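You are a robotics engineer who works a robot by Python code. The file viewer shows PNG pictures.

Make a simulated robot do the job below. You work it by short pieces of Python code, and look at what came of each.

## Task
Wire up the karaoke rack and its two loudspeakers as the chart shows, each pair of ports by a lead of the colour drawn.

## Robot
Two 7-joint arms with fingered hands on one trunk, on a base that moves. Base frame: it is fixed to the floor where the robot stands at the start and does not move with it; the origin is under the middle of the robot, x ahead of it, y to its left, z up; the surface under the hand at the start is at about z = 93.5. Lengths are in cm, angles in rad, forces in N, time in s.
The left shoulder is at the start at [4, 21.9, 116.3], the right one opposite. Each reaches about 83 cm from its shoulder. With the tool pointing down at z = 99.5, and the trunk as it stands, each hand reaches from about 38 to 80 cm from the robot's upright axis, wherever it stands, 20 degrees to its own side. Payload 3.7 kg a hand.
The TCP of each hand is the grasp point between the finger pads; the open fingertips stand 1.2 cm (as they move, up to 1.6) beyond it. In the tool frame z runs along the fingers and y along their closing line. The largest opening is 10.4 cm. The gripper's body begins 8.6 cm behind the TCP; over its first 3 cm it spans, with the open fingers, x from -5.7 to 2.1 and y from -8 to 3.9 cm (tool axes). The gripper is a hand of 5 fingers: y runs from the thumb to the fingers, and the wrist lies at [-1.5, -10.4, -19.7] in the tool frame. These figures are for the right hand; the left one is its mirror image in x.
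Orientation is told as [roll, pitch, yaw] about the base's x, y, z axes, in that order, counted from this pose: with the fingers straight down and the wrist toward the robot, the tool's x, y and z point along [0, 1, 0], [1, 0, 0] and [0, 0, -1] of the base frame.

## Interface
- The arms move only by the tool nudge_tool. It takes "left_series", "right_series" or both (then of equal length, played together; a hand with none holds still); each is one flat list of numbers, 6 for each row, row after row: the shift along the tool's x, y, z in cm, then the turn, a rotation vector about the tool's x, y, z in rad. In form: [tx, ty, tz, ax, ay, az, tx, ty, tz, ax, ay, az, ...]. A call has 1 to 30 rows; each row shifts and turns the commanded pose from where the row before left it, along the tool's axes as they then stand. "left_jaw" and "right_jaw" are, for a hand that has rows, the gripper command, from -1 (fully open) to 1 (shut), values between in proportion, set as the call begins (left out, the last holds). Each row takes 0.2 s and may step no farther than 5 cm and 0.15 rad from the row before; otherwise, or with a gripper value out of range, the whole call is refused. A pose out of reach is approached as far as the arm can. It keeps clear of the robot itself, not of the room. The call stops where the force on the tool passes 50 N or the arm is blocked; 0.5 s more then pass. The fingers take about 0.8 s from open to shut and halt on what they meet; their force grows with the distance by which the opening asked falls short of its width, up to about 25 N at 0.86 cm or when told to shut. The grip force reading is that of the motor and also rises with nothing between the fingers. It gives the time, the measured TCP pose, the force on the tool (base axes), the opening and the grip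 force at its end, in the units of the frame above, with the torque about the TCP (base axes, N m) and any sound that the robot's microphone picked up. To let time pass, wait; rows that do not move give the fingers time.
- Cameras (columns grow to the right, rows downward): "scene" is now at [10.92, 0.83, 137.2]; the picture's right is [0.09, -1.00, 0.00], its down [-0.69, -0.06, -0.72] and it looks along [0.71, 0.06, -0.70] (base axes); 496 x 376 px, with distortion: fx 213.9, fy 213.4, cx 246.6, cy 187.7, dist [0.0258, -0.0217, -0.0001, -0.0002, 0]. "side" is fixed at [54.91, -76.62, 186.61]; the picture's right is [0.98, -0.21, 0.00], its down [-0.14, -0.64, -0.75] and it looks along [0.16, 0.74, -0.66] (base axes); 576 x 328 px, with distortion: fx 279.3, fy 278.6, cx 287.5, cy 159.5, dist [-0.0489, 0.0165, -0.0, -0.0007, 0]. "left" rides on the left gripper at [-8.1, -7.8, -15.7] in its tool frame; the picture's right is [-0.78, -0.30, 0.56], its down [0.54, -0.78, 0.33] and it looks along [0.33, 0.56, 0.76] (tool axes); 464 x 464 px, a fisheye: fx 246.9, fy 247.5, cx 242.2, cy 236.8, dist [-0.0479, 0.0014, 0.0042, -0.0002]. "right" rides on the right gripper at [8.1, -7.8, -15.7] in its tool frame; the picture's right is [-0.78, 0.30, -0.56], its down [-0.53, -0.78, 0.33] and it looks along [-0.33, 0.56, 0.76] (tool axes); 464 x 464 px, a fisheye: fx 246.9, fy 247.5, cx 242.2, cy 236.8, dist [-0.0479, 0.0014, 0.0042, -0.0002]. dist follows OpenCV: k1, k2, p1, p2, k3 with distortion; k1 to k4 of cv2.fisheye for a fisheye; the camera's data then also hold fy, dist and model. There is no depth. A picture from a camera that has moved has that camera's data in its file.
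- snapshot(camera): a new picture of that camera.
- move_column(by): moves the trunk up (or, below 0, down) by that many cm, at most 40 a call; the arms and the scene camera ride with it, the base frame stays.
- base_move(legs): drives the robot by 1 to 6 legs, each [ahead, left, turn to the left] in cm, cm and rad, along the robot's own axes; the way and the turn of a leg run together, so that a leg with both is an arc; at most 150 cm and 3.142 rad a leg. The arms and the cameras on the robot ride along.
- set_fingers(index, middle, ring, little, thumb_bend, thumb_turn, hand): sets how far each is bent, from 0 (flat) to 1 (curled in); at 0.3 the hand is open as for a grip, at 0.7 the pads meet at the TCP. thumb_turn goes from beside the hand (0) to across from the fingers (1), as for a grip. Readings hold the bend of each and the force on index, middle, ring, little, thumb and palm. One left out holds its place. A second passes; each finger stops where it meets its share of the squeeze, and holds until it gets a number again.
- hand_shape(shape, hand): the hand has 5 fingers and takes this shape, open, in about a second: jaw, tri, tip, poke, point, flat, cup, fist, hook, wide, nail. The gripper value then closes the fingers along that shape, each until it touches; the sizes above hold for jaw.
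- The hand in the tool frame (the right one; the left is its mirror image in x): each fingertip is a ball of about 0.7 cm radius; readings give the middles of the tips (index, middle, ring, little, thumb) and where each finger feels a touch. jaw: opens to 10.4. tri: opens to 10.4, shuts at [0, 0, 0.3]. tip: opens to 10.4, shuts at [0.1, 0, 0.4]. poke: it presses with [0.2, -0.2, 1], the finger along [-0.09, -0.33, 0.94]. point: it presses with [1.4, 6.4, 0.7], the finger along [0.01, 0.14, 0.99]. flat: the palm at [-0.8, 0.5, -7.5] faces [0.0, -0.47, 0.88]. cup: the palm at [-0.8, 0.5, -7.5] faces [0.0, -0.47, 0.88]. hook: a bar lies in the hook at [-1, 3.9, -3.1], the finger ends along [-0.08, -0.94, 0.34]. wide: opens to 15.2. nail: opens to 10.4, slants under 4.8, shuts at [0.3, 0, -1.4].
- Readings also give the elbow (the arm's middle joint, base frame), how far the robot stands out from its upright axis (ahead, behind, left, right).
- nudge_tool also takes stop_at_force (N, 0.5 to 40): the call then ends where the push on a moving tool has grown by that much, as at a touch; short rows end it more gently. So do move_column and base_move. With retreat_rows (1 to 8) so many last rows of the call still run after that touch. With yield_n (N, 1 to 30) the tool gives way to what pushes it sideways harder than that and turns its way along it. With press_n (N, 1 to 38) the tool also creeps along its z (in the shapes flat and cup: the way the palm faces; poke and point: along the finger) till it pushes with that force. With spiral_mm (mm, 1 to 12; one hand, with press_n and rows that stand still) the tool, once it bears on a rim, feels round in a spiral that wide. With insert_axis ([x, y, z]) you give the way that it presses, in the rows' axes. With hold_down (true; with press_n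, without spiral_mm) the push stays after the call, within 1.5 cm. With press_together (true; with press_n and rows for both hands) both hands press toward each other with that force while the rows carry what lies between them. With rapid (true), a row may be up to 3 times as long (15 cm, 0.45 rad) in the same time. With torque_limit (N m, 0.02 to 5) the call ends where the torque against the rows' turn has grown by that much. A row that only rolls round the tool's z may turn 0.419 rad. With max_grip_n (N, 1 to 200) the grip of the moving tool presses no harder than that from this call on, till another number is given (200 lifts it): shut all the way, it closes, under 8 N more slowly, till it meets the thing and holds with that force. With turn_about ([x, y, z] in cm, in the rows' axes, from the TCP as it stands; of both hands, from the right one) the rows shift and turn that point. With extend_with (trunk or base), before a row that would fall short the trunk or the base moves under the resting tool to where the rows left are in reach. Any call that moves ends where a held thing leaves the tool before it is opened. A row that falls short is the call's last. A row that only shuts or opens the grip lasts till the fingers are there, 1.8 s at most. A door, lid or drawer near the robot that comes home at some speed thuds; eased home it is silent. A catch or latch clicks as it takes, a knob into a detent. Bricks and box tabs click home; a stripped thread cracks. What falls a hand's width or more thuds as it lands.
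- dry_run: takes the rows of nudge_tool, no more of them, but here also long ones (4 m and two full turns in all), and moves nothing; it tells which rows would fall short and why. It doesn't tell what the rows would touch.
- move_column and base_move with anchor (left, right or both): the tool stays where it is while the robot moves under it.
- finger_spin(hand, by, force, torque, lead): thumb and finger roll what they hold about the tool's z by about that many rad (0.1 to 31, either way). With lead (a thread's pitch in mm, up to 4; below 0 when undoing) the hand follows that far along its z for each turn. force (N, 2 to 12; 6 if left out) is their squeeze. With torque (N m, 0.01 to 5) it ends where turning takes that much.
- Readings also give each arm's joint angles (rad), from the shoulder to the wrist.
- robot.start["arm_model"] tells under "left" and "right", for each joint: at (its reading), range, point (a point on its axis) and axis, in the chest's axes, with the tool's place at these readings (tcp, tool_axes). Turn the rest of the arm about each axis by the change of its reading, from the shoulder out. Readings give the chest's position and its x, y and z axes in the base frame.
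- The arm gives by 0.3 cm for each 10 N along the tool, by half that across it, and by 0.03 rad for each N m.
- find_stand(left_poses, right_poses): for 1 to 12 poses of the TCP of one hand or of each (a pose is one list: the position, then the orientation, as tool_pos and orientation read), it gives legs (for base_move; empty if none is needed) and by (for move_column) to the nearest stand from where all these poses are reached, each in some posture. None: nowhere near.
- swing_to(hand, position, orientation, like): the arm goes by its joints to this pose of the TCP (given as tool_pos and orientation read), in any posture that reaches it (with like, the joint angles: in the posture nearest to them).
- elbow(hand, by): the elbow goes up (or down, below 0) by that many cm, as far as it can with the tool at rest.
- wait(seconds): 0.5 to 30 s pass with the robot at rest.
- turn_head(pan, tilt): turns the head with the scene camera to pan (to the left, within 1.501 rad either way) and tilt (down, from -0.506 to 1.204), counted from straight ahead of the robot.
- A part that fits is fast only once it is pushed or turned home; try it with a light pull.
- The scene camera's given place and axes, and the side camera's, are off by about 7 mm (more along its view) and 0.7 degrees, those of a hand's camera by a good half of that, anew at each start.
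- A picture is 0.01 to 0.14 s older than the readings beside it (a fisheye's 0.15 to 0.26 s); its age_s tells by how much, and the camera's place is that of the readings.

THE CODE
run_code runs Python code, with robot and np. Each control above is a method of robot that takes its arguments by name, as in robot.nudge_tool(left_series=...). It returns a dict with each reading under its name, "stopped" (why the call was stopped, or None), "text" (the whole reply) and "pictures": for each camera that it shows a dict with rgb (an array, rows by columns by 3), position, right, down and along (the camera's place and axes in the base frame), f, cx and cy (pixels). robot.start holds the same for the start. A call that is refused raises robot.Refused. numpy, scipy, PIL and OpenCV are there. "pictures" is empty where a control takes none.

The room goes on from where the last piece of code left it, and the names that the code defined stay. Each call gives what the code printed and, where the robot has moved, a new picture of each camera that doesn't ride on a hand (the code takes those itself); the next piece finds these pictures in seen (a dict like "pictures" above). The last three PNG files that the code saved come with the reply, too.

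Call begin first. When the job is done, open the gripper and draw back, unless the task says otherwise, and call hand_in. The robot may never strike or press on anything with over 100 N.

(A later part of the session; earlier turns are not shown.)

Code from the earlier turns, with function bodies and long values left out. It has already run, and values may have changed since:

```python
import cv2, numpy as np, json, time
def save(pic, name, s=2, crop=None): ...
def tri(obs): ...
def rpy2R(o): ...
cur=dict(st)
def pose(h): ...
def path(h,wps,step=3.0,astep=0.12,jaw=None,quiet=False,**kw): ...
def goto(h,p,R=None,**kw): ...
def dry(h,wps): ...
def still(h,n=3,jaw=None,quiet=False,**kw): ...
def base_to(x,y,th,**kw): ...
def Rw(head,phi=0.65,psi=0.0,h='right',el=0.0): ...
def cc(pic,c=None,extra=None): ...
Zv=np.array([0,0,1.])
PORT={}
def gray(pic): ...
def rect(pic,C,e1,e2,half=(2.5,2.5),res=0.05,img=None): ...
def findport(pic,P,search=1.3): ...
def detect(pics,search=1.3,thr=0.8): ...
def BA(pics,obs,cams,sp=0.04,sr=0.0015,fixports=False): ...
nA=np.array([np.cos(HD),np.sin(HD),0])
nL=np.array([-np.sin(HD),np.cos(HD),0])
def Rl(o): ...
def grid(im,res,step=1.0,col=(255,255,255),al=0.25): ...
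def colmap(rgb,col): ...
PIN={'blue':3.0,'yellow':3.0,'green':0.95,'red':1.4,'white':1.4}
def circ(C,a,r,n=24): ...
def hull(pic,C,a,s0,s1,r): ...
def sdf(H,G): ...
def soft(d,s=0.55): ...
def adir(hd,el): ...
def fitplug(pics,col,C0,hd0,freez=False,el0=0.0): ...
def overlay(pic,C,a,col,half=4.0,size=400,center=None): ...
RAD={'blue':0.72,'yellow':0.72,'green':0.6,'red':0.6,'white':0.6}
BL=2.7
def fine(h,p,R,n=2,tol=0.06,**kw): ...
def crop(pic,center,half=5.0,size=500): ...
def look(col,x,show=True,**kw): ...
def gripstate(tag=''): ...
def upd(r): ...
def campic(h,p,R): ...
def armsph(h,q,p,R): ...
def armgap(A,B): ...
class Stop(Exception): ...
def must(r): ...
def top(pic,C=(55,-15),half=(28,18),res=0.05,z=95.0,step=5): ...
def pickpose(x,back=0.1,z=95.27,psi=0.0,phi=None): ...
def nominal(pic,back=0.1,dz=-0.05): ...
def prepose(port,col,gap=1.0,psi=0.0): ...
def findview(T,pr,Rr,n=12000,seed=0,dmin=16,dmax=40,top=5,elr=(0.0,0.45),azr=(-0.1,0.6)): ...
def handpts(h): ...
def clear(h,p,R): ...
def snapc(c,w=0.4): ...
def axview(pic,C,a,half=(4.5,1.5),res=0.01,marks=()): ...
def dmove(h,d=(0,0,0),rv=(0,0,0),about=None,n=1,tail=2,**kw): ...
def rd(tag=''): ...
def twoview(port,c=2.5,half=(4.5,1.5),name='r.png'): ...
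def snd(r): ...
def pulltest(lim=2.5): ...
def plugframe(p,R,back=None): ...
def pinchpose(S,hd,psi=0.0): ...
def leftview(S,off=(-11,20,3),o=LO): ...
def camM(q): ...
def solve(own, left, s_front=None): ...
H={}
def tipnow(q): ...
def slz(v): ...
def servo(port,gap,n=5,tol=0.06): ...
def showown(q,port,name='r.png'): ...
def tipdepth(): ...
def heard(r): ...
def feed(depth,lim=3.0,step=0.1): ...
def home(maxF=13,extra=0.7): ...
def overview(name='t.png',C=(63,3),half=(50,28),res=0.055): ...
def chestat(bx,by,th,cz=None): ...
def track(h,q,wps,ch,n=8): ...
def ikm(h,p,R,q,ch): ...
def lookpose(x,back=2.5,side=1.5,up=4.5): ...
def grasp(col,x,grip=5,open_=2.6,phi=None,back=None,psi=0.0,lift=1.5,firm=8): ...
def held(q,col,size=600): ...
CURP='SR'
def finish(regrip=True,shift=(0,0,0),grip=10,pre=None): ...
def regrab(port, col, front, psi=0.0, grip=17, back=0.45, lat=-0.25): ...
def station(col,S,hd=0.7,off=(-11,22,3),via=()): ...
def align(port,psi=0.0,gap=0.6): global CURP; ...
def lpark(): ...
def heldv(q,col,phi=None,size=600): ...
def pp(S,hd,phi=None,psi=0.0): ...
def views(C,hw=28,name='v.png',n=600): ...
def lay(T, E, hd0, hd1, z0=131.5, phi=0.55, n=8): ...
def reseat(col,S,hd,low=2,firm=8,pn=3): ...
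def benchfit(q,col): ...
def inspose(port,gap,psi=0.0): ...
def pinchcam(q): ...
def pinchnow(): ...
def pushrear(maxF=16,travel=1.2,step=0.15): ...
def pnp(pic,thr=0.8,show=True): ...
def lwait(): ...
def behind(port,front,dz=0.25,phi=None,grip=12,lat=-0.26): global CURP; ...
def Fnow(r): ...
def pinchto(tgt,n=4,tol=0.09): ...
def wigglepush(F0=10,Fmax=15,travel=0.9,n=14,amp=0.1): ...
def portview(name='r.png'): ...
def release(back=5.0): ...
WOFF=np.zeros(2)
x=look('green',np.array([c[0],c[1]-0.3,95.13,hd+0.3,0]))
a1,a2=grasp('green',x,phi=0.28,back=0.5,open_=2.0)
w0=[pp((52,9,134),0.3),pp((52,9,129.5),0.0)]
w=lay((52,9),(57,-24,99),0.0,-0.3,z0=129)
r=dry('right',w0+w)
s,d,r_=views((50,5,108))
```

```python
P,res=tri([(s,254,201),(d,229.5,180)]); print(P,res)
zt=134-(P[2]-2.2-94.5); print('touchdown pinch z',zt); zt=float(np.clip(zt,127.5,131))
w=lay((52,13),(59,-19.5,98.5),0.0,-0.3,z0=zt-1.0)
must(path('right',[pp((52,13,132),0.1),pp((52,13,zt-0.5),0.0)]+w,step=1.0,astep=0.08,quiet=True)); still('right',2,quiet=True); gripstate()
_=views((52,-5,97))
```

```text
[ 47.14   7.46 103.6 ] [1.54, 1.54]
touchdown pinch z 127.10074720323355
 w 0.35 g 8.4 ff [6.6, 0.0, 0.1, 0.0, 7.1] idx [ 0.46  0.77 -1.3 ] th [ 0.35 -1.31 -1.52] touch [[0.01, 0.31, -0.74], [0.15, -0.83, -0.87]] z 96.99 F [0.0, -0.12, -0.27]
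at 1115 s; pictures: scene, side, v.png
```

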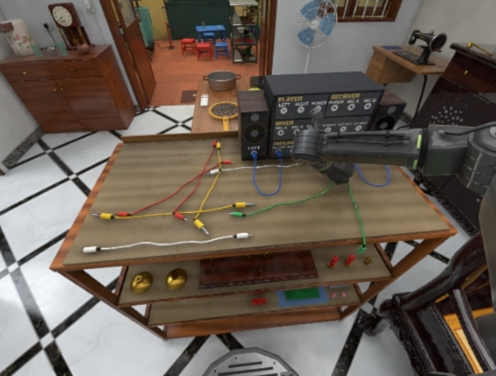

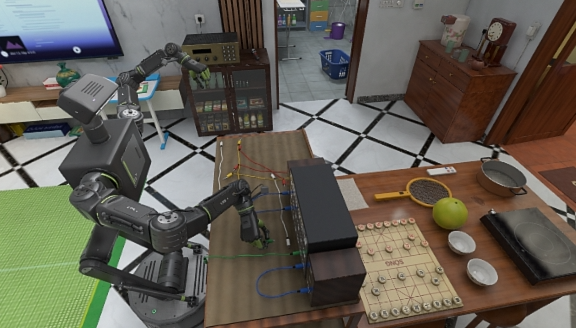

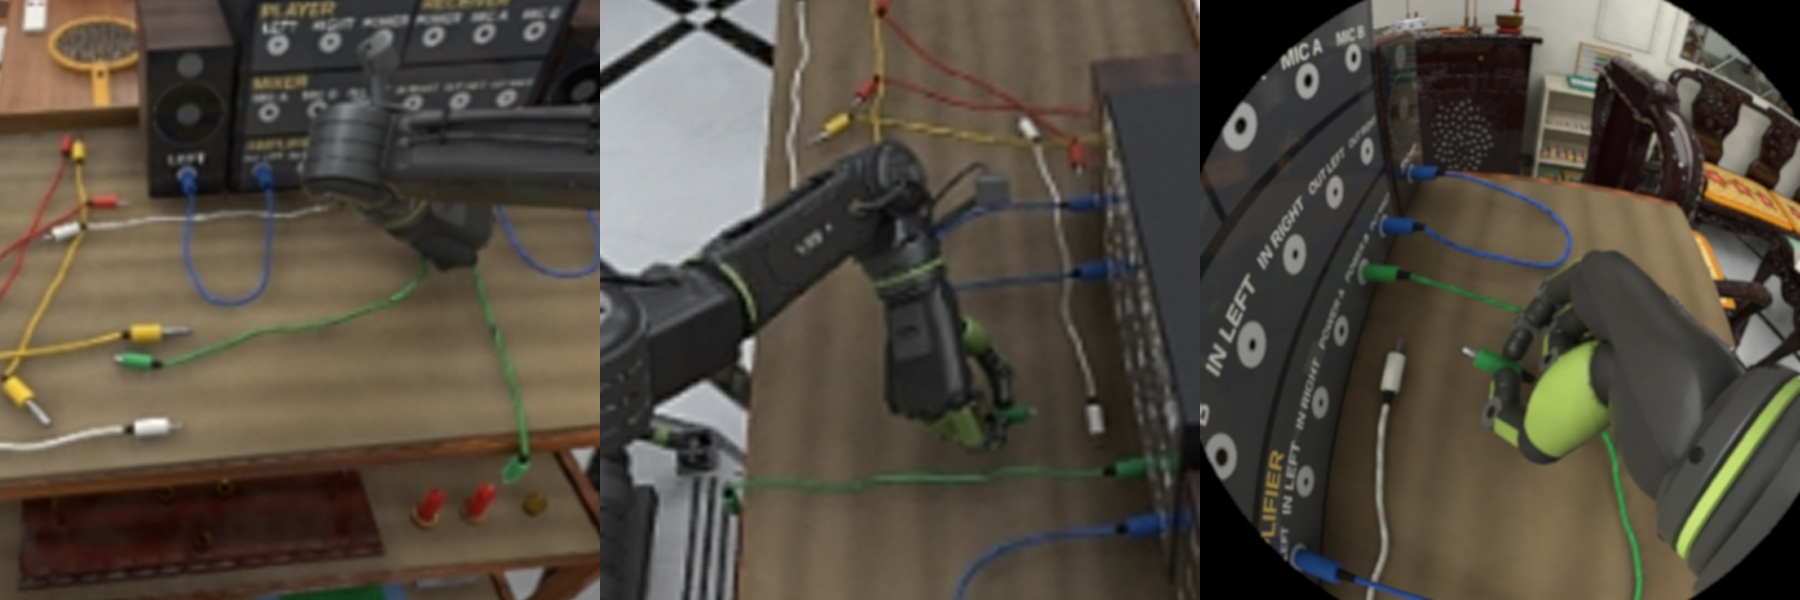

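```python
def putdown(S,hd,phi=None,up=3.5):
    p,R=pp((S[0],S[1],95.35),hd,phi)
    must(goto('right',p+[0,0,1.2],R,step=0.8,astep=0.06,quiet=True))
    r=goto('right',p,R,step=0.2,stop_at_force=3,quiet=True); print('down',pose('right')[0]-p,r['stopped'])
    still('right',3,jaw=0.55,quiet=True); p,R=pose('right'); must(goto('right',p+[0,0,up],R,step=1.0,quiet=True))
    return np.array([*(np.array(S[:2])+adir(hd,0)[:2]*0.5),95.13,hd,0])
x=putdown((59,-19),-0.2); x=look('green',x)
```

```text
down [ 0.18 -0.03  0.42] stopped in row 6 (right hand): the force on the tool changed by as much as was asked; the commanded pose now lies on the row's line, as far along as the tool got
plug [ 59.92 -19.04  95.13  -0.28   0.  ] 0.077
at 1122 s; pictures: scene, side, look.png
```

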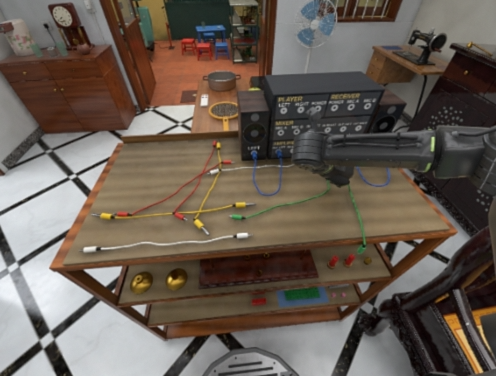

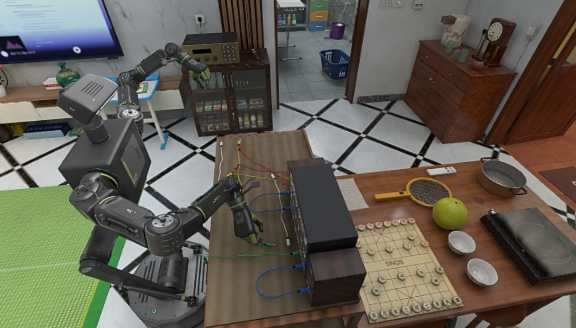

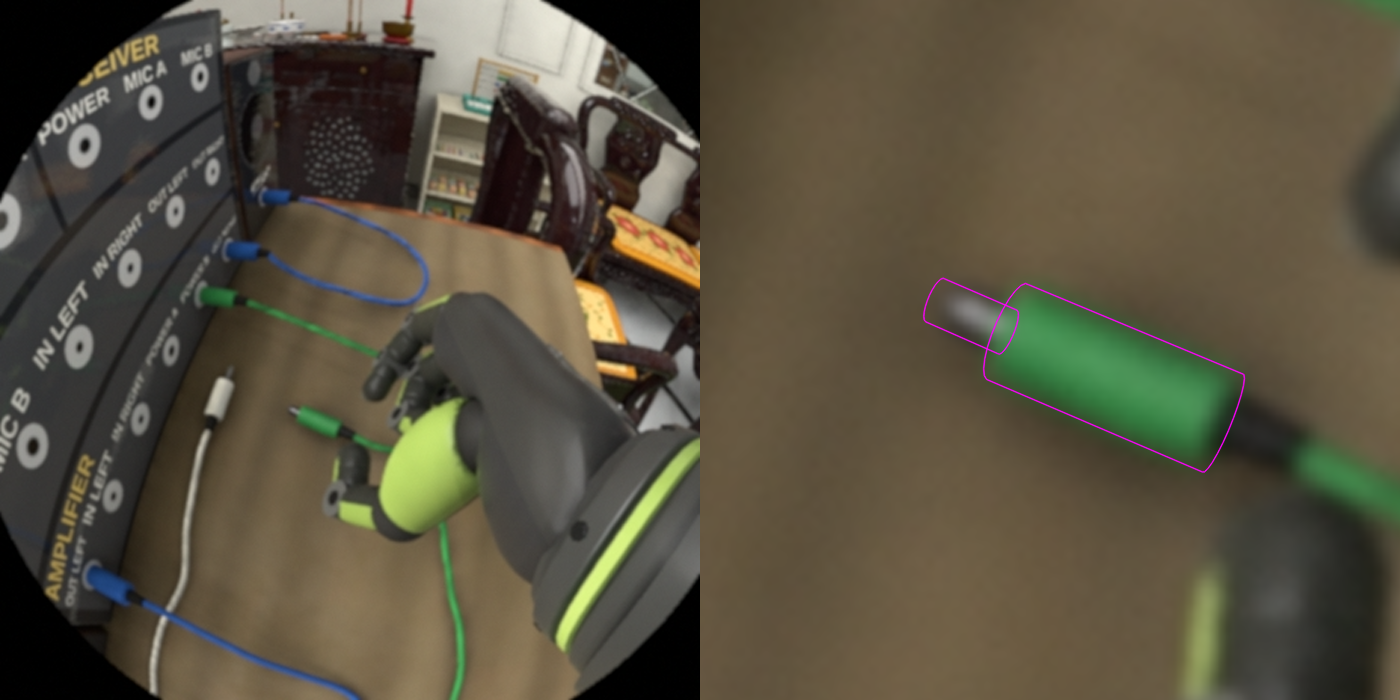

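```python
a1,a2=grasp('green',x,open_=2.3); benchfit(a1,'green')
must(goto('left',(50,32,116),rpy2R((0.2,-0.6,-1.3)),step=4,quiet=True))
station('green',(59,-19,100),hd=0.6)
```

```text
down [ 0.07 -0.08  0.02] None
press w 2.34 g 0.1 ff [1.5, 0.0, 0.0, 0.0, 0.8] idx [ 0.13  1.99 -1.44] th [ 0.17 -2.01 -1.56] touch [[-0.33, 2.11, -0.82], [-0.12, -2.23, -0.73]] z 93.91 F [-0.18, -0.03, 1.65]
shut w 0.62 g 3.0 ff [5.7, 0.0, 0.1, 0.0, 4.2] idx [ 0.39  0.9  -1.29] th [ 0.28 -1.34 -1.54] touch [[0.11, 0.63, -1.07], [0.3, -0.8, -1.29]] z 93.9 F [-0.1, -0.12, 2.03]
firm w 0.56 g 6.5 ff [5.7, 0.1, 0.0, 0.0, 4.3] idx [ 0.39  0.9  -1.29] th [ 0.28 -1.34 -1.54] touch [[0.18, 0.44, -1.19], [0.27, -0.78, -1.34]] z 93.89 F [0.41, -0.06, 2.0]
shut w 0.72 g 2.8 ff [4.7, 0.0, 0.0, 0.0, 3.8] idx [ 0.37  0.95 -1.46] th [ 0.37 -1.29 -1.54] touch [[0.21, 0.65, -1.16], [0.16, -0.78, -1.34]] z 93.8 F [-0.19, -0.24, 1.66]
firm w 0.64 g 8.2 ff [6.8, 0.1, 0.0, 0.0, 6.4] idx [ 0.37  0.95 -1.46] th [ 0.37 -1.29 -1.54] touch [[0.28, 0.54, -1.32], [0.25, -0.81, -1.36]] z 93.79 F [0.55, -0.05, 2.27]
lifted w 0.69 g 3.6 ff [3.4, 0.1, 0.0, 0.1, 3.3] idx [ 0.27  1.03 -1.32] th [ 0.37 -1.29 -1.54] touch [[0.32, 0.46, -1.22], [0.2, -0.68, -1.41]] z 95.22 F [0.26, -0.1, -0.31]
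bench fit: centre [ 0.16  0.08 -0.04] dir [0.989, 0.146, -0.001] tip [ 2.44  0.42 -0.04] 0.153
dist 24.9 M [[0.9, -0.43], [-0.14, 0.99]]
station w 0.69 g 3.7 ff [3.4, 0.0, 0.1, 0.0, 3.3] idx [ 0.39  0.91 -1.42] th [ 0.34 -1.29 -1.51] touch [[0.31, 0.42, -1.33], [0.19, -0.77, -1.38]] z 98.62 F [-0.31, 0.11, -0.13]
at 1149 s; pictures: scene, side, insp.png
```

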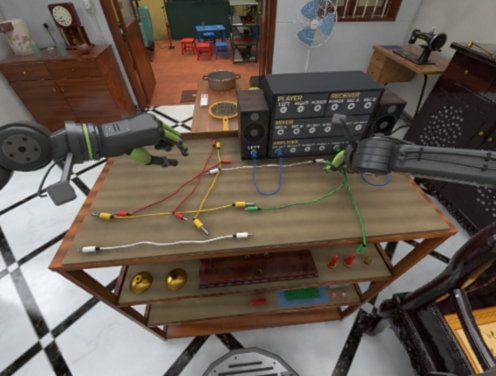

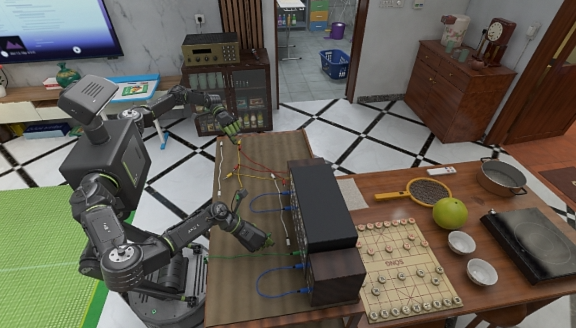

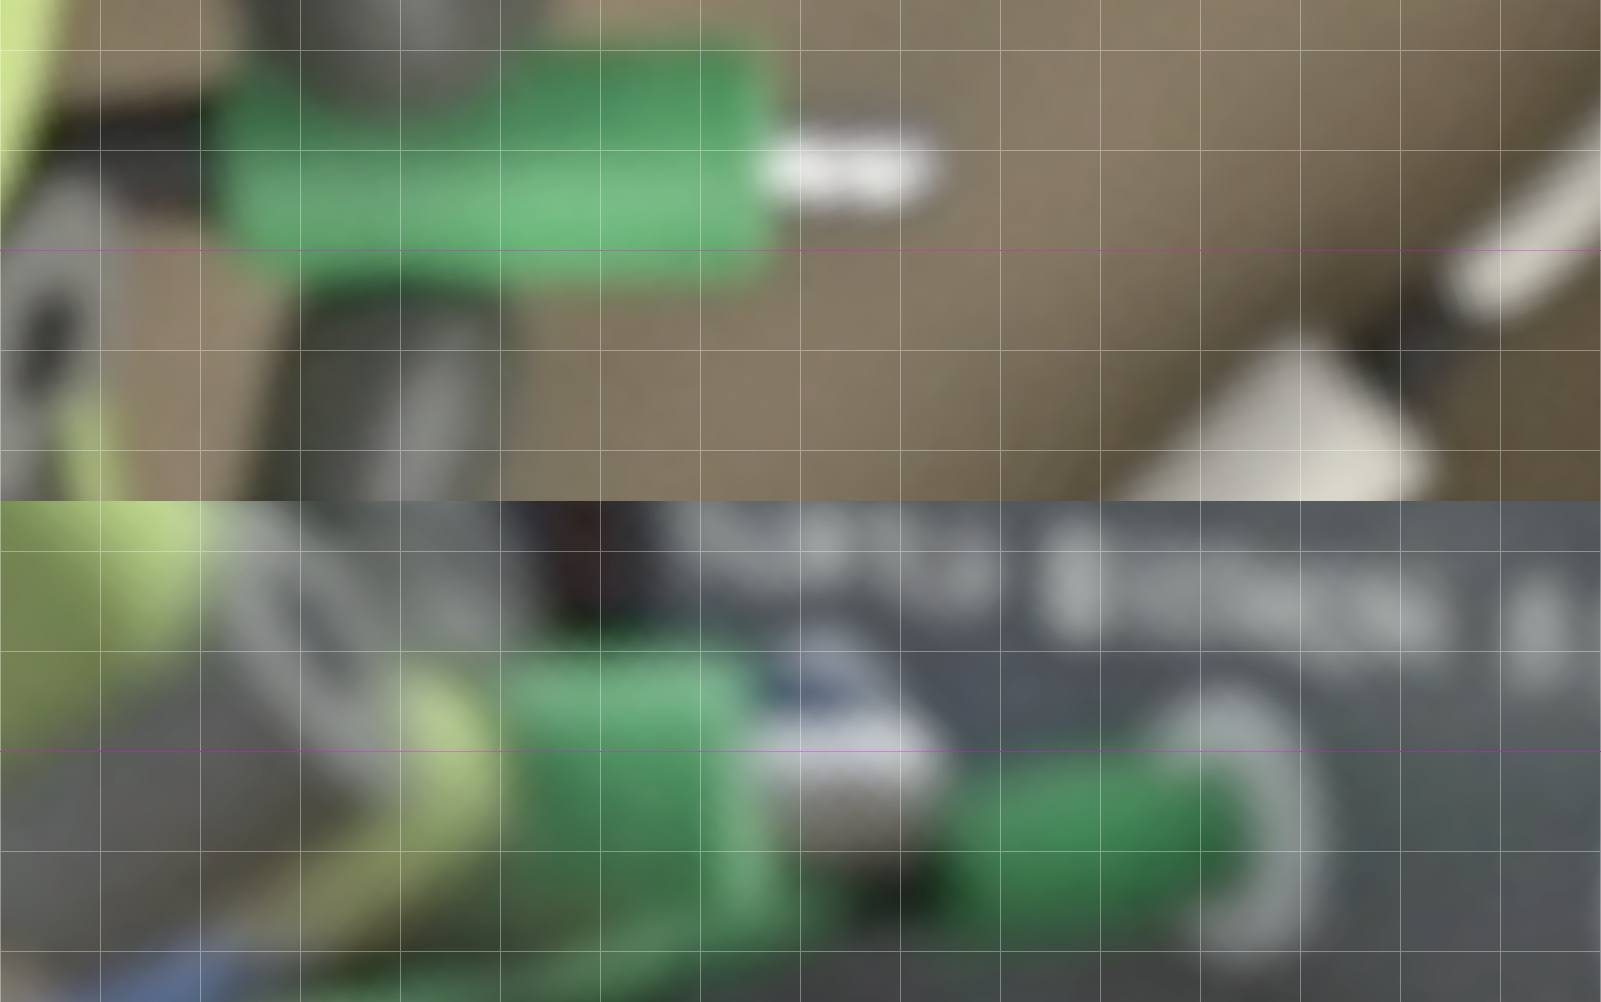

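```python
solve([(495,164),(945,164)],[(500,778),(945,780)])
def servo(port,gap,n=6,tol=0.06):
    global WOFF
    for i in range(n+1):
        q=snapc('right'); tip,d=tipnow(q); e=slz(tip-PORT[port]); p,R=pose('right'); e2=slz(p+R@H['tipT']-PORT[port])
        if i==0 and 'pnp' in q and q['pnp'][0]>=6: WOFF=q['pnp'][1]
        print(' tip',e,'by readings',e2,'dir',np.round(slz(d)[1:],3).tolist(),q.get('pnp',[0])[0])
        if (np.hypot(e[1],e[2])<tol and abs(e[0]+gap)<0.25) or i==n: break
        g=0.8 if i else 1.0
        dmove('right',d=-g*(e[1]*nL+e[2]*Zv)-(e[0]+gap)*nA,n=2,tail=1)
    H['tipT']=R.T@(tip-p)
    return q,e
q,e=align('A4',gap=0.5)
```

```text
in hand: centre [-0.04  0.44 -0.07] dir [1.0, -0.002, -0.005] tip [ 2.26  0.43 -0.08]
clear (0.3, 2.7)
 tip [-1.1  -0.24 -0.23] by readings [-0.85  0.02 -0.28] dir [-0.005, -0.004] 12
 tip [-0.58  0.02  0.05] by readings [-0.36  0.29  0.03] dir [-0.005, -0.003] 12
 w 0.68 g 3.5 ff [3.2, 0.1, 0.0, 0.0, 3.1] idx [ 0.39  0.91 -1.42] th [ 0.18 -1.26 -1.47] touch [[0.36, 0.34, -1.26], [0.28, -0.66, -1.43]] z 96.67 F [0.17, -0.25, 0.05]
at 1154 s; pictures: scene, side, al.png
```

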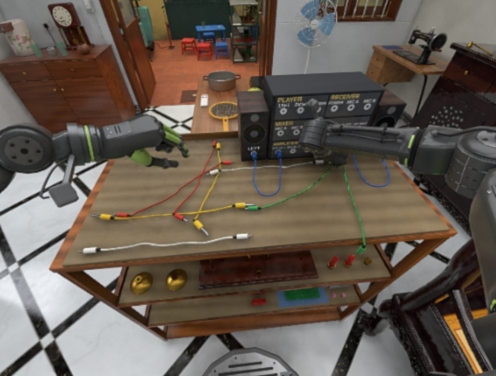

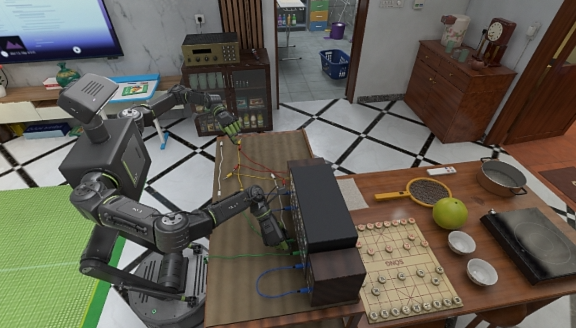

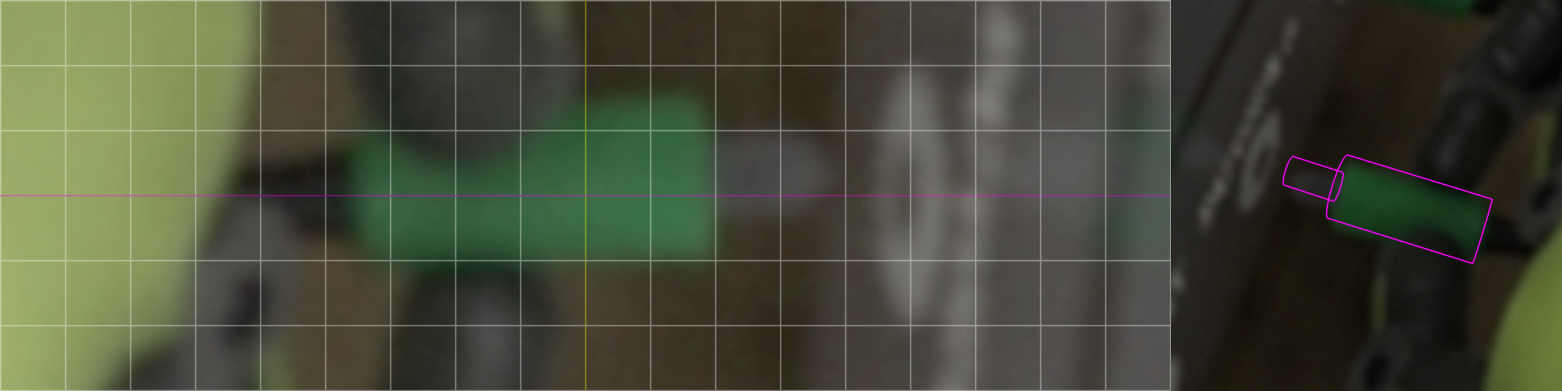

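```python
def retip(q,tipuv,rearuv):
    C=PORT[CURP]-nA*2.5; _,t=axview(q,C,nA); tip0,d0=tipnow(q); P=[]
    for u,v in (tipuv,rearuv):
        X=C+nA*(u-585)/130.+t*(195.5-v)/130.; o=q['position']; r=X-o
        z=tip0[2]+d0[2]*((X-tip0)@nA); P.append(o+r*(z-o[2])/r[2])
    d=P[0]-P[1]; d/=np.linalg.norm(d); tip=P[0]+d*((tip0-P[0])@d)
    print('tip change',slz(tip-tip0),'dir',np.round(slz(d),3).tolist())
    M=camM(q); H.update(tip=M.T@(tip-q['position']),dir=M.T@d); p,R=pose('right'); H['tipT']=R.T@(tip-p); H['dirT']=R.T@d
    return tip,d
def realign(q,tipuv,rearuv,gap=0.4):
    tip,d=retip(q,tipuv,rearuv); yaw=np.arctan2(d@nL,d@nA)
    if abs(yaw)>0.025: dmove('right',rv=(0,0,-yaw),about=tip,n=max(1,int(abs(yaw)/0.05)+1),tail=1)
    q,e=servo(CURP,gap); gripstate(); showown(q,CURP,'al.png'); return q,e
q,e=realign(q,(820,172),(300,200))
```

```text
tip change [-0.01  0.21 -0.  ] dir [0.998, 0.058, -0.003]
 tip [-0.6   0.23  0.1 ] by readings [-0.62  0.26  0.17] dir [0.004, -0.004] 10
 tip [-0.38  0.05 -0.06] by readings [-0.3  -0.02 -0.13] dir [0.004, -0.005] 9
 tip [-0.38 -0.01 -0.08] by readings [-0.3  -0.08 -0.15] dir [0.004, -0.005] 9
 tip [-0.36 -0.07  0.01] by readings [-0.39  0.08  0.11] dir [0.004, -0.004] 9
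 tip [-0.44 -0.01 -0.01] by readings [-0.42 -0.05  0.06] dir [0.004, -0.005] 9
 w 0.7 g 3.6 ff [2.6, 0.0, 0.0, 0.0, 2.7] idx [ 0.4   0.91 -1.36] th [ 0.27 -1.29 -1.52] touch [[0.34, 0.39, -1.18], [0.24, -0.74, -1.35]] z 96.68 F [0.17, 0.72, 0.24]
at 1160 s; pictures: scene, side, al.png
```

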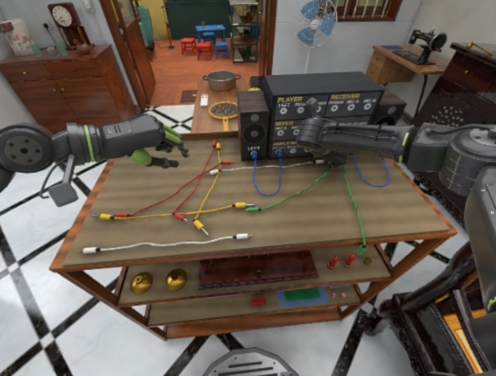

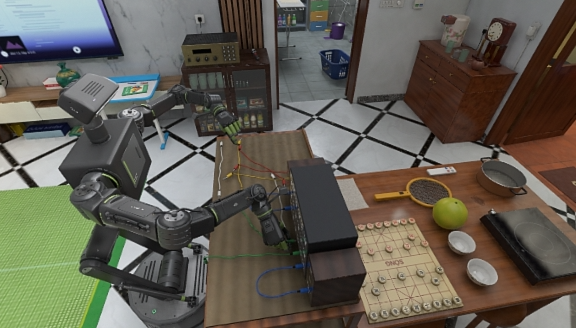

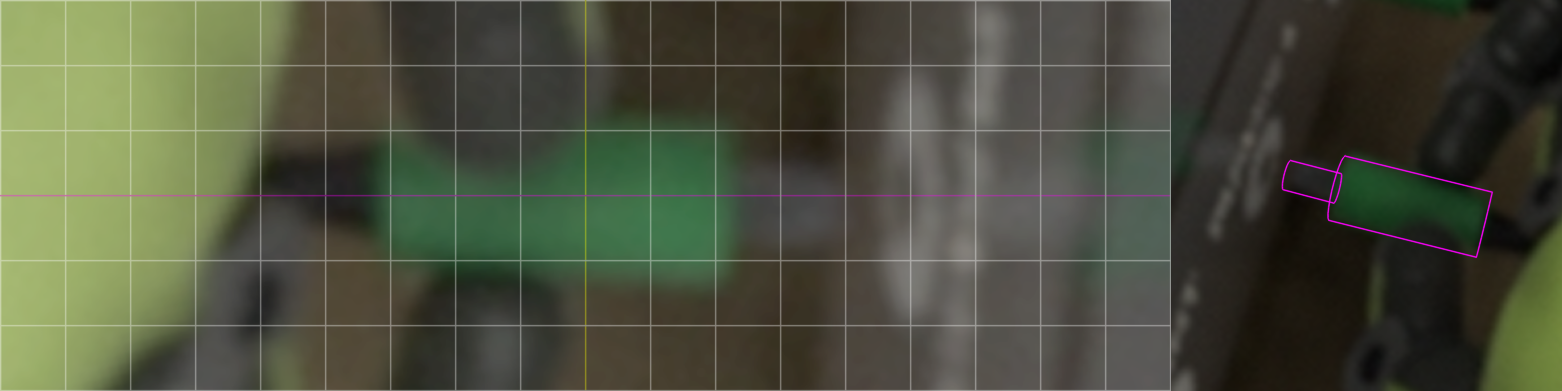

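```python
r=feed(0.55,lim=2.0,step=0.08)
q=snapc('right'); tip,d=tipnow(q); print('cam tip',slz(tip-PORT[CURP])); showown(q,CURP,'al.png'); gripstate()
```

```text
feed [ 0.36  0.09 -0.06] F [-1.58 -0.17 -0.02] stopped
cam tip [ 0.3  -0.06  0.09]
 w 0.5 g 3.2 ff [3.6, 0.1, 0.0, 0.0, 3.8] idx [ 0.39  0.89 -1.32] th [ 0.13 -1.22 -1.46] touch [[0.22, 0.35, -1.14], [0.23, -0.77, -1.22]] z 96.63 F [-1.87, 0.09, -0.08]
at 1164 s; pictures: scene, side, al.png
```

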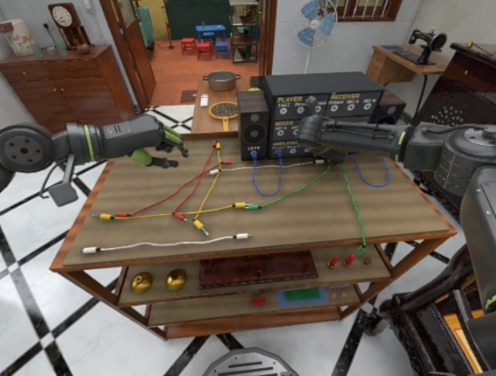

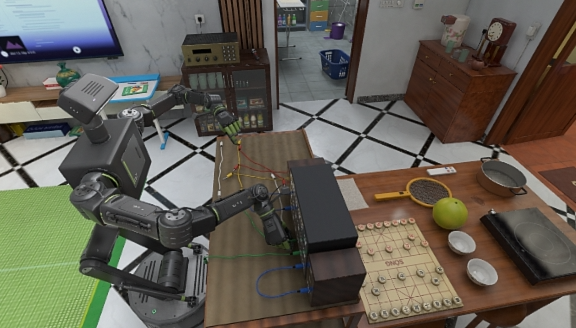

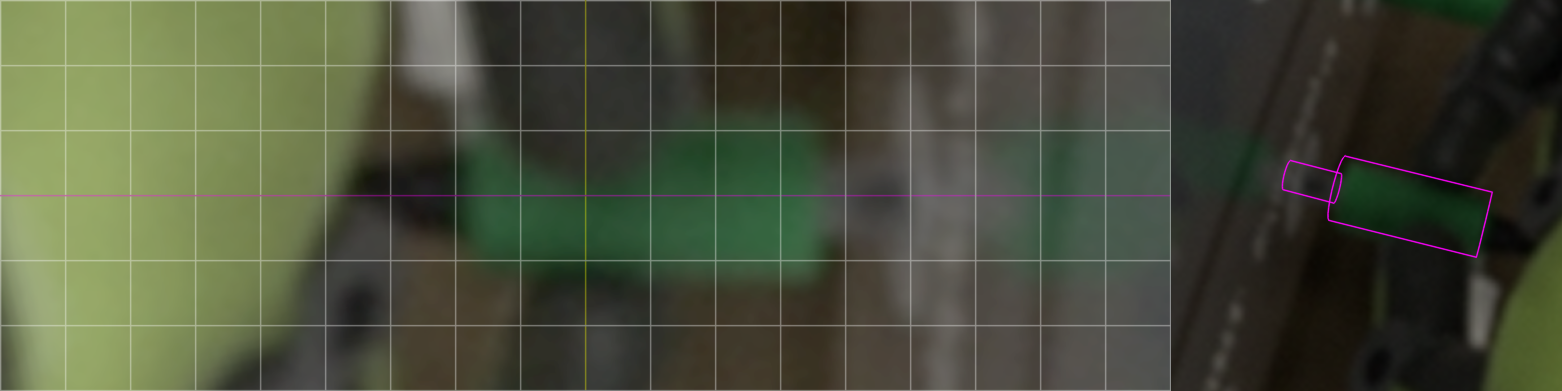

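```python
r=still('right',5,jaw=1,max_grip_n=22,quiet=True); snd(r); gripstate('22')
r=dmove('right',d=0.1*nA,n=2,tail=4); snd(r); gripstate('adv'); print(tipdepth(),Fnow(r))
```

```text
22 w 0.45 g 10.0 ff [9.2, 0.0, 0.0, 0.0, 9.5] idx [ 0.39  0.89 -1.32] th [ 0.13 -1.22 -1.46] touch [[0.46, 0.38, -0.96], [0.28, -0.8, -1.02]] z 96.61 F [-1.77, 0.07, -0.03]
adv w 0.45 g 9.9 ff [9.2, 0.1, 0.0, 0.0, 10.0] idx [ 0.39  0.89 -1.32] th [ 0.13 -1.22 -1.46] touch [[0.39, 0.22, -0.99], [0.26, -0.85, -1.05]] z 96.59 F [0.08, 0.59, -0.03]
[ 0.38  0.12 -0.1 ] [ 0.04  0.59 -0.03]
at 1167 s; pictures: scene, side
```

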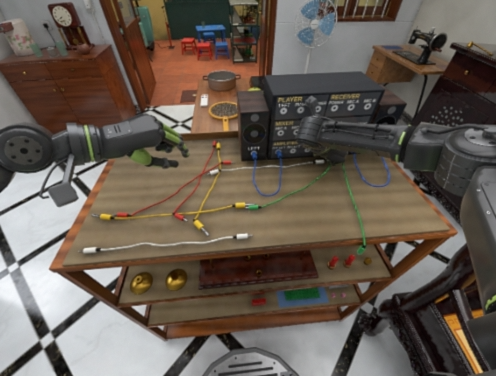

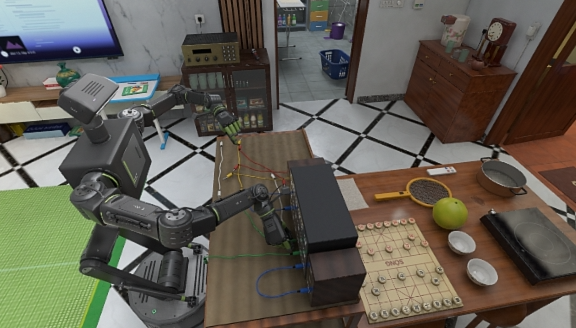

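```python
def prepush(Fl=4.5,n=14):
    L=PIN[H['col']]
    for i in range(n):
        F=Fnow(cur); side=np.clip(F[1:]*0.03,-0.06,0.06)*(np.abs(F[1:])>1.2)
        r=dmove('right',d=(0.14 if tipdepth()[0]>L-1.0 else 0.3)*nA+side[0]*nL+side[1]*Zv,n=2,tail=3); snd(r); F=Fnow(r); e=tipdepth(); print('  pre',e,'F',F,'g',cur['right_finger_force'])
        if heard(r): return 'snap'
        if r['stopped'] or -F[0]>Fl or e[0]>L-0.2: return 'stop'
def regrip24(front,dz=-0.22,grip=24):
    col=H['col']; F=Fnow(cur)
    if F[0]<-2: dmove('right',d=-0.1*nA,n=1,tail=1)
    r=still('right',3,jaw=1-(2*RAD[col]+0.45)/5.2,quiet=True); snd(r); gripstate('open')
    pinchto((front-BL/2-0.55,-0.26,dz),n=3,tol=0.1)
    r=still('right',5,jaw=1,max_grip_n=8,quiet=True); snd(r)
    r=still('right',4,jaw=1,max_grip_n=grip,quiet=True); snd(r); gripstate('regrip')
def done():
    pulltest(); dmove('right',d=0.15*nA); release(); return portview()
st=prepush(); q=portview()
```

```text
pre [0.38 0.06 0.01] F [-2.99  1.66 -0.12] g 22.3
  pre [ 0.43  0.06 -0.01] F [-4.98  2.14 -0.11] g 21.7
pinch [-2.4  -0.37  0.08] [-2.   -0.22  0.12] (8, array([-0.33, -0.09]), np.float64(0.23))
at 1169 s; pictures: scene, side, r.png
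```

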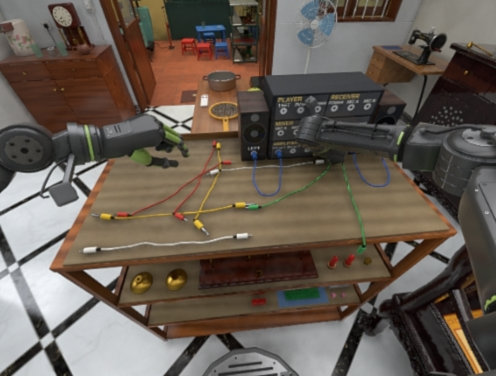

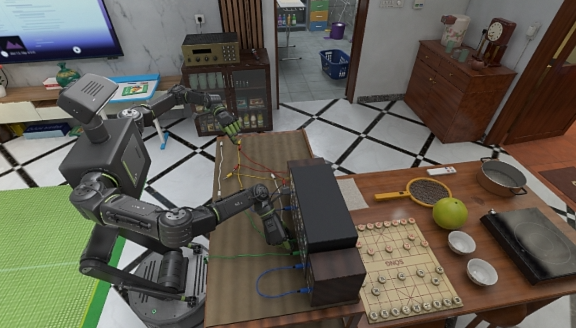

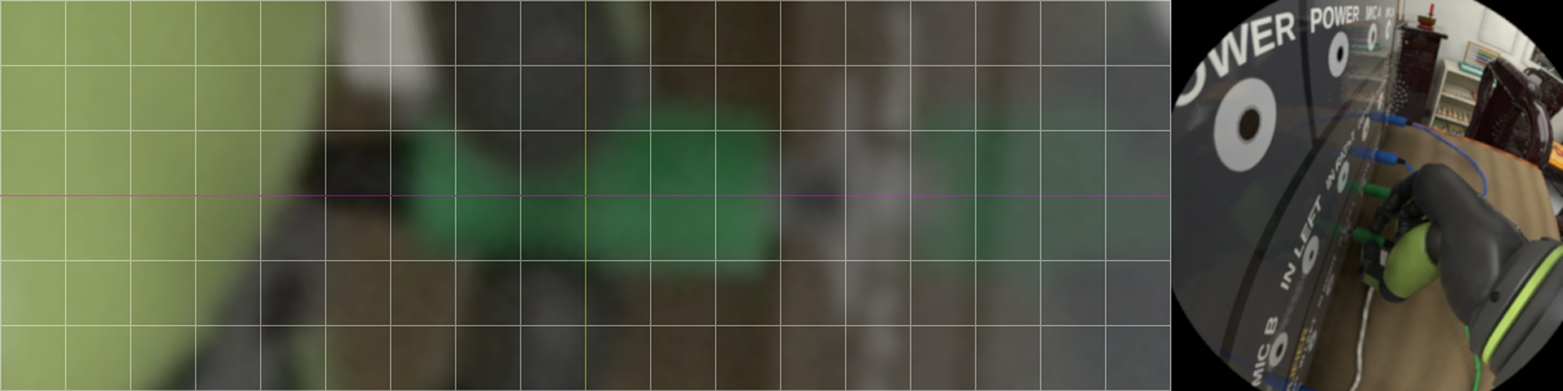

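```python
gripstate(); ok=wigglepush(F0=9,travel=1.1); print(ok); gripstate()
q=done() if ok else portview()
```

```text
w 0.39 g 21.7 ff [18.7, 0.1, 0.1, 0.1, 20.2] idx [ 0.39  0.89 -1.32] th [ 0.13 -1.22 -1.46] touch [[0.18, 0.3, -0.87], [0.39, -0.82, -0.96]] z 96.68 F [-4.84, 2.44, -0.11]
   [0.16 0.   0.  ] t 0.12 F [-6.28  1.35 -0.71] w 0.39 g 22.1 z 96.74
   [ 0.11 -0.    0.  ] t 0.20 F [-7.65  1.53 -0.62] w 0.39 g 21.6 z 96.62
   [0.  0.  0.1] t 0.36 F [-7.53  1.78 -1.03] w 0.39 g 22.4 z 96.67
   [0.  0.  0.1] t 0.38 F [-6.19  1.22 -1.6 ] w 0.39 g 22.4 z 96.79
   [0.11 0.   0.  ] t 0.34 F [-7.83  1.45 -1.77] w 0.37 g 22.3 z 96.83
   [ 0.   0.  -0.1] t 0.35 F [-8.75  1.44 -1.38] w 0.41 g 22.6 z 96.81
   [-0.  -0.1  0. ] t 0.36 F [-8.51  1.95 -0.68] w 0.41 g 21.5 z 96.68
   [0.  0.1 0. ] t 0.36 F [-9.    1.47 -0.95] w 0.41 g 22.0 z 96.69
   [0.  0.1 0. ] t 0.42 F [-8.6   0.64 -0.7 ] w 0.41 g 21.8 z 96.69
   [-0.  -0.1  0. ] t 0.45 F [-8.4   1.61 -1.16] w 0.41 g 21.7 z 96.71
   [ 0.   0.  -0.1] t 0.47 F [-8.72  1.78 -0.62] w 0.41 g 21.8 z 96.67
   [ 0.   0.  -0.1] t 0.47 F [-9.84  1.88  0.28] w 0.41 g 21.4 z 96.67
   [0.  0.  0.1] t 0.47 F [-9.45  1.62 -1.5 ] w 0.35 g 21.7 z 96.69
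   [0.  0.  0.1] t 0.46 F [-7.02  1.85 -1.02] w 0.35 g 21.3 z 96.7
False
 w 0.35 g 21.3 ff [20.1, 0.1, 0.0, 0.1, 20.1] idx [ 0.39  0.89 -1.32] th [ 0.3  -1.33 -1.55] touch [[0.23, 0.33, -0.93], [0.33, -0.82, -0.96]] z 96.7 F [-6.9, 2.27, -1.02]
pinch [-1.95 -0.22  0.18] [-1.53 -0.19  0.14] (4, array([-0.36,  0.02]), np.float64(0.11))
at 1185 s; pictures: scene, side, r.png
```

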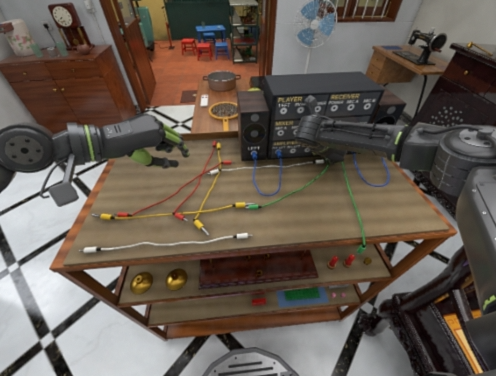

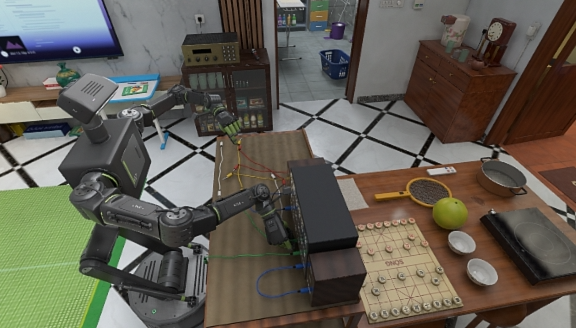

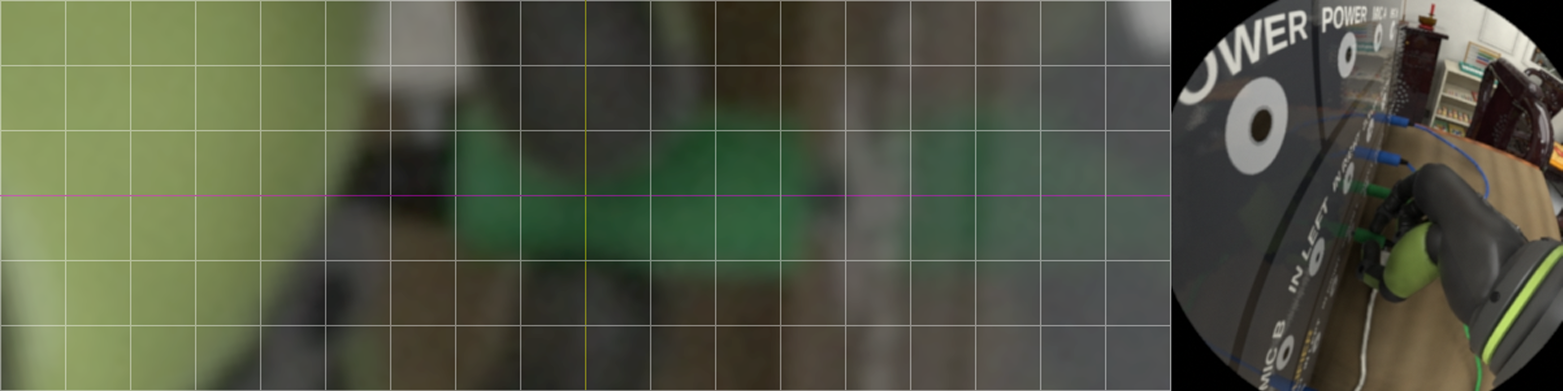

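```python
regrip24(-0.32); ok=wigglepush(F0=11.5,travel=0.8); print(ok); gripstate()
q=done() if ok else portview()
```

```text
open w 1.72 g 0.0 ff [0.1, 0.0, 0.0, 0.0, 0.0] idx [ 0.23  1.62 -1.37] th [ 0.18 -1.6  -1.51] touch [] z 96.74 F [-0.27, 0.15, -0.08]
  pinch [-2.08 -0.33  0.28] readings [-1.67 -0.26  0.18]
  pinch [-1.86 -0.17 -0.2 ] readings [-1.56 -0.16 -0.22]
  pinch [-2.24 -0.32 -0.25] readings [-1.96 -0.19 -0.26]
regrip w 0.68 g 23.6 ff [20.1, 0.0, 0.1, 0.0, 20.0] idx [ 0.37  0.94 -1.4 ] th [ 0.32 -1.12 -1.65] touch [[0.44, 0.51, -1.37], [0.35, -0.71, -1.41]] z 96.29 F [0.15, 0.12, -0.09]
   [ 0.2 -0.   0. ] t -0.02 F [-3.43  0.7  -0.07] w 0.67 g 24.2 z 96.21
   [ 0.2 -0.   0. ] t 0.11 F [-7.24 -0.1   0.12] w 0.67 g 23.7 z 96.25
   [ 0.17 -0.    0.  ] t 0.14 F [-9.28  0.88 -0.47] w 0.67 g 23.8 z 96.25
   [ 0.1 -0.   0. ] t 0.26 F [-10.54   0.55   0.37] w 0.68 g 23.8 z 96.22
   [0.  0.  0.1] t 0.28 F [-10.48   0.71   0.28] w 0.68 g 24.2 z 96.22
   SOUND ['heard: snap']
   [0.  0.  0.1] t 0.42 F [-9.06  1.68 -0.82] w 0.67 g 23.9 z 96.36
True
 w 0.67 g 23.9 ff [20.6, 0.0, 0.0, 0.0, 22.6] idx [ 0.37  0.94 -1.4 ] th [ 0.28 -1.19 -1.61] touch [[0.34, 0.48, -1.49], [0.41, -0.73, -1.53]] z 96.36 F [-8.94, 2.22, -0.82]
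pull s,l,z [-1.2  -0.25 -1.6 ] rot [0.001, 0.003, -0.052] F [4.37, 0.62, -1.31] None
open w 1.91 g 0.1 ff [0.1, 0.0, 0.0, 0.0, 0.1] idx [ 0.34  1.63 -1.42] th [ 0.31 -1.7  -1.49] touch [] z 96.38 F [0.34, 0.43, 0.14]
pinch [-8.07 -0.18  2.82] [-7.51 -0.3   2.67] (11, array([-0.47,  0.1 ]), np.float64(0.06))
at 1209 s; pictures: scene, side, r.png
```

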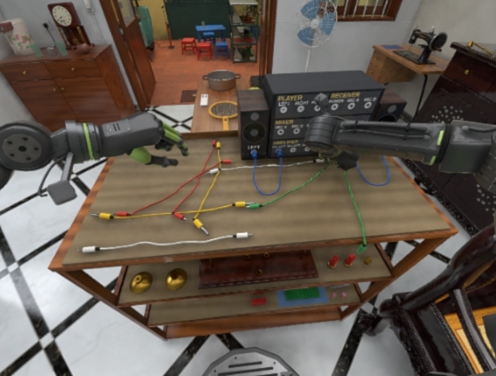

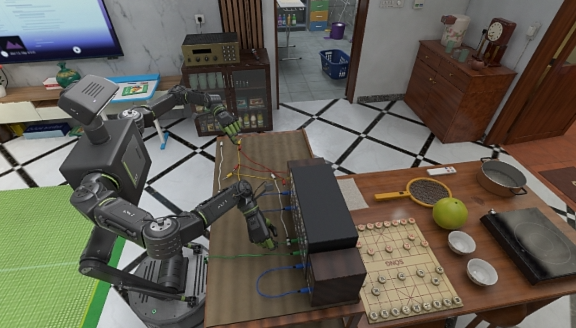

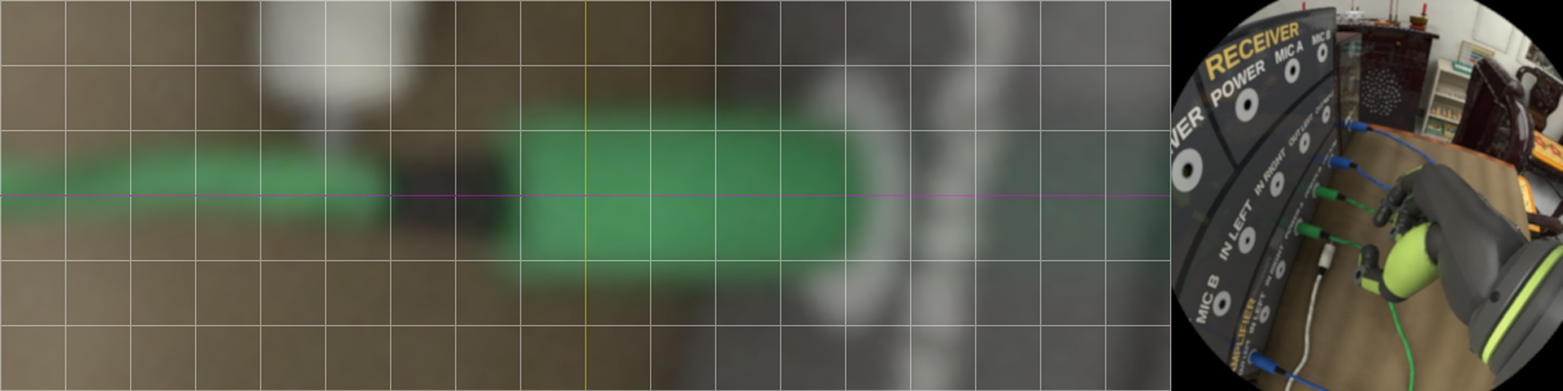

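```python
WOFF=q['pnp'][1]
def ov(pan=0.0,C=(63,3),half=(50,28),res=0.055):
    upd(robot.turn_head(pan=pan,tilt=0.8)); return overview(C=C,half=half,res=res)
p,R=pose('right'); must(path('right',[(p+np.array([-5,-2,7]),R),pp((52,-34,110),0.4)],step=2.5,quiet=True))
lpark(); q=ov(0.05)
```

```text
at 1216 s; pictures: scene, side, t.png
```

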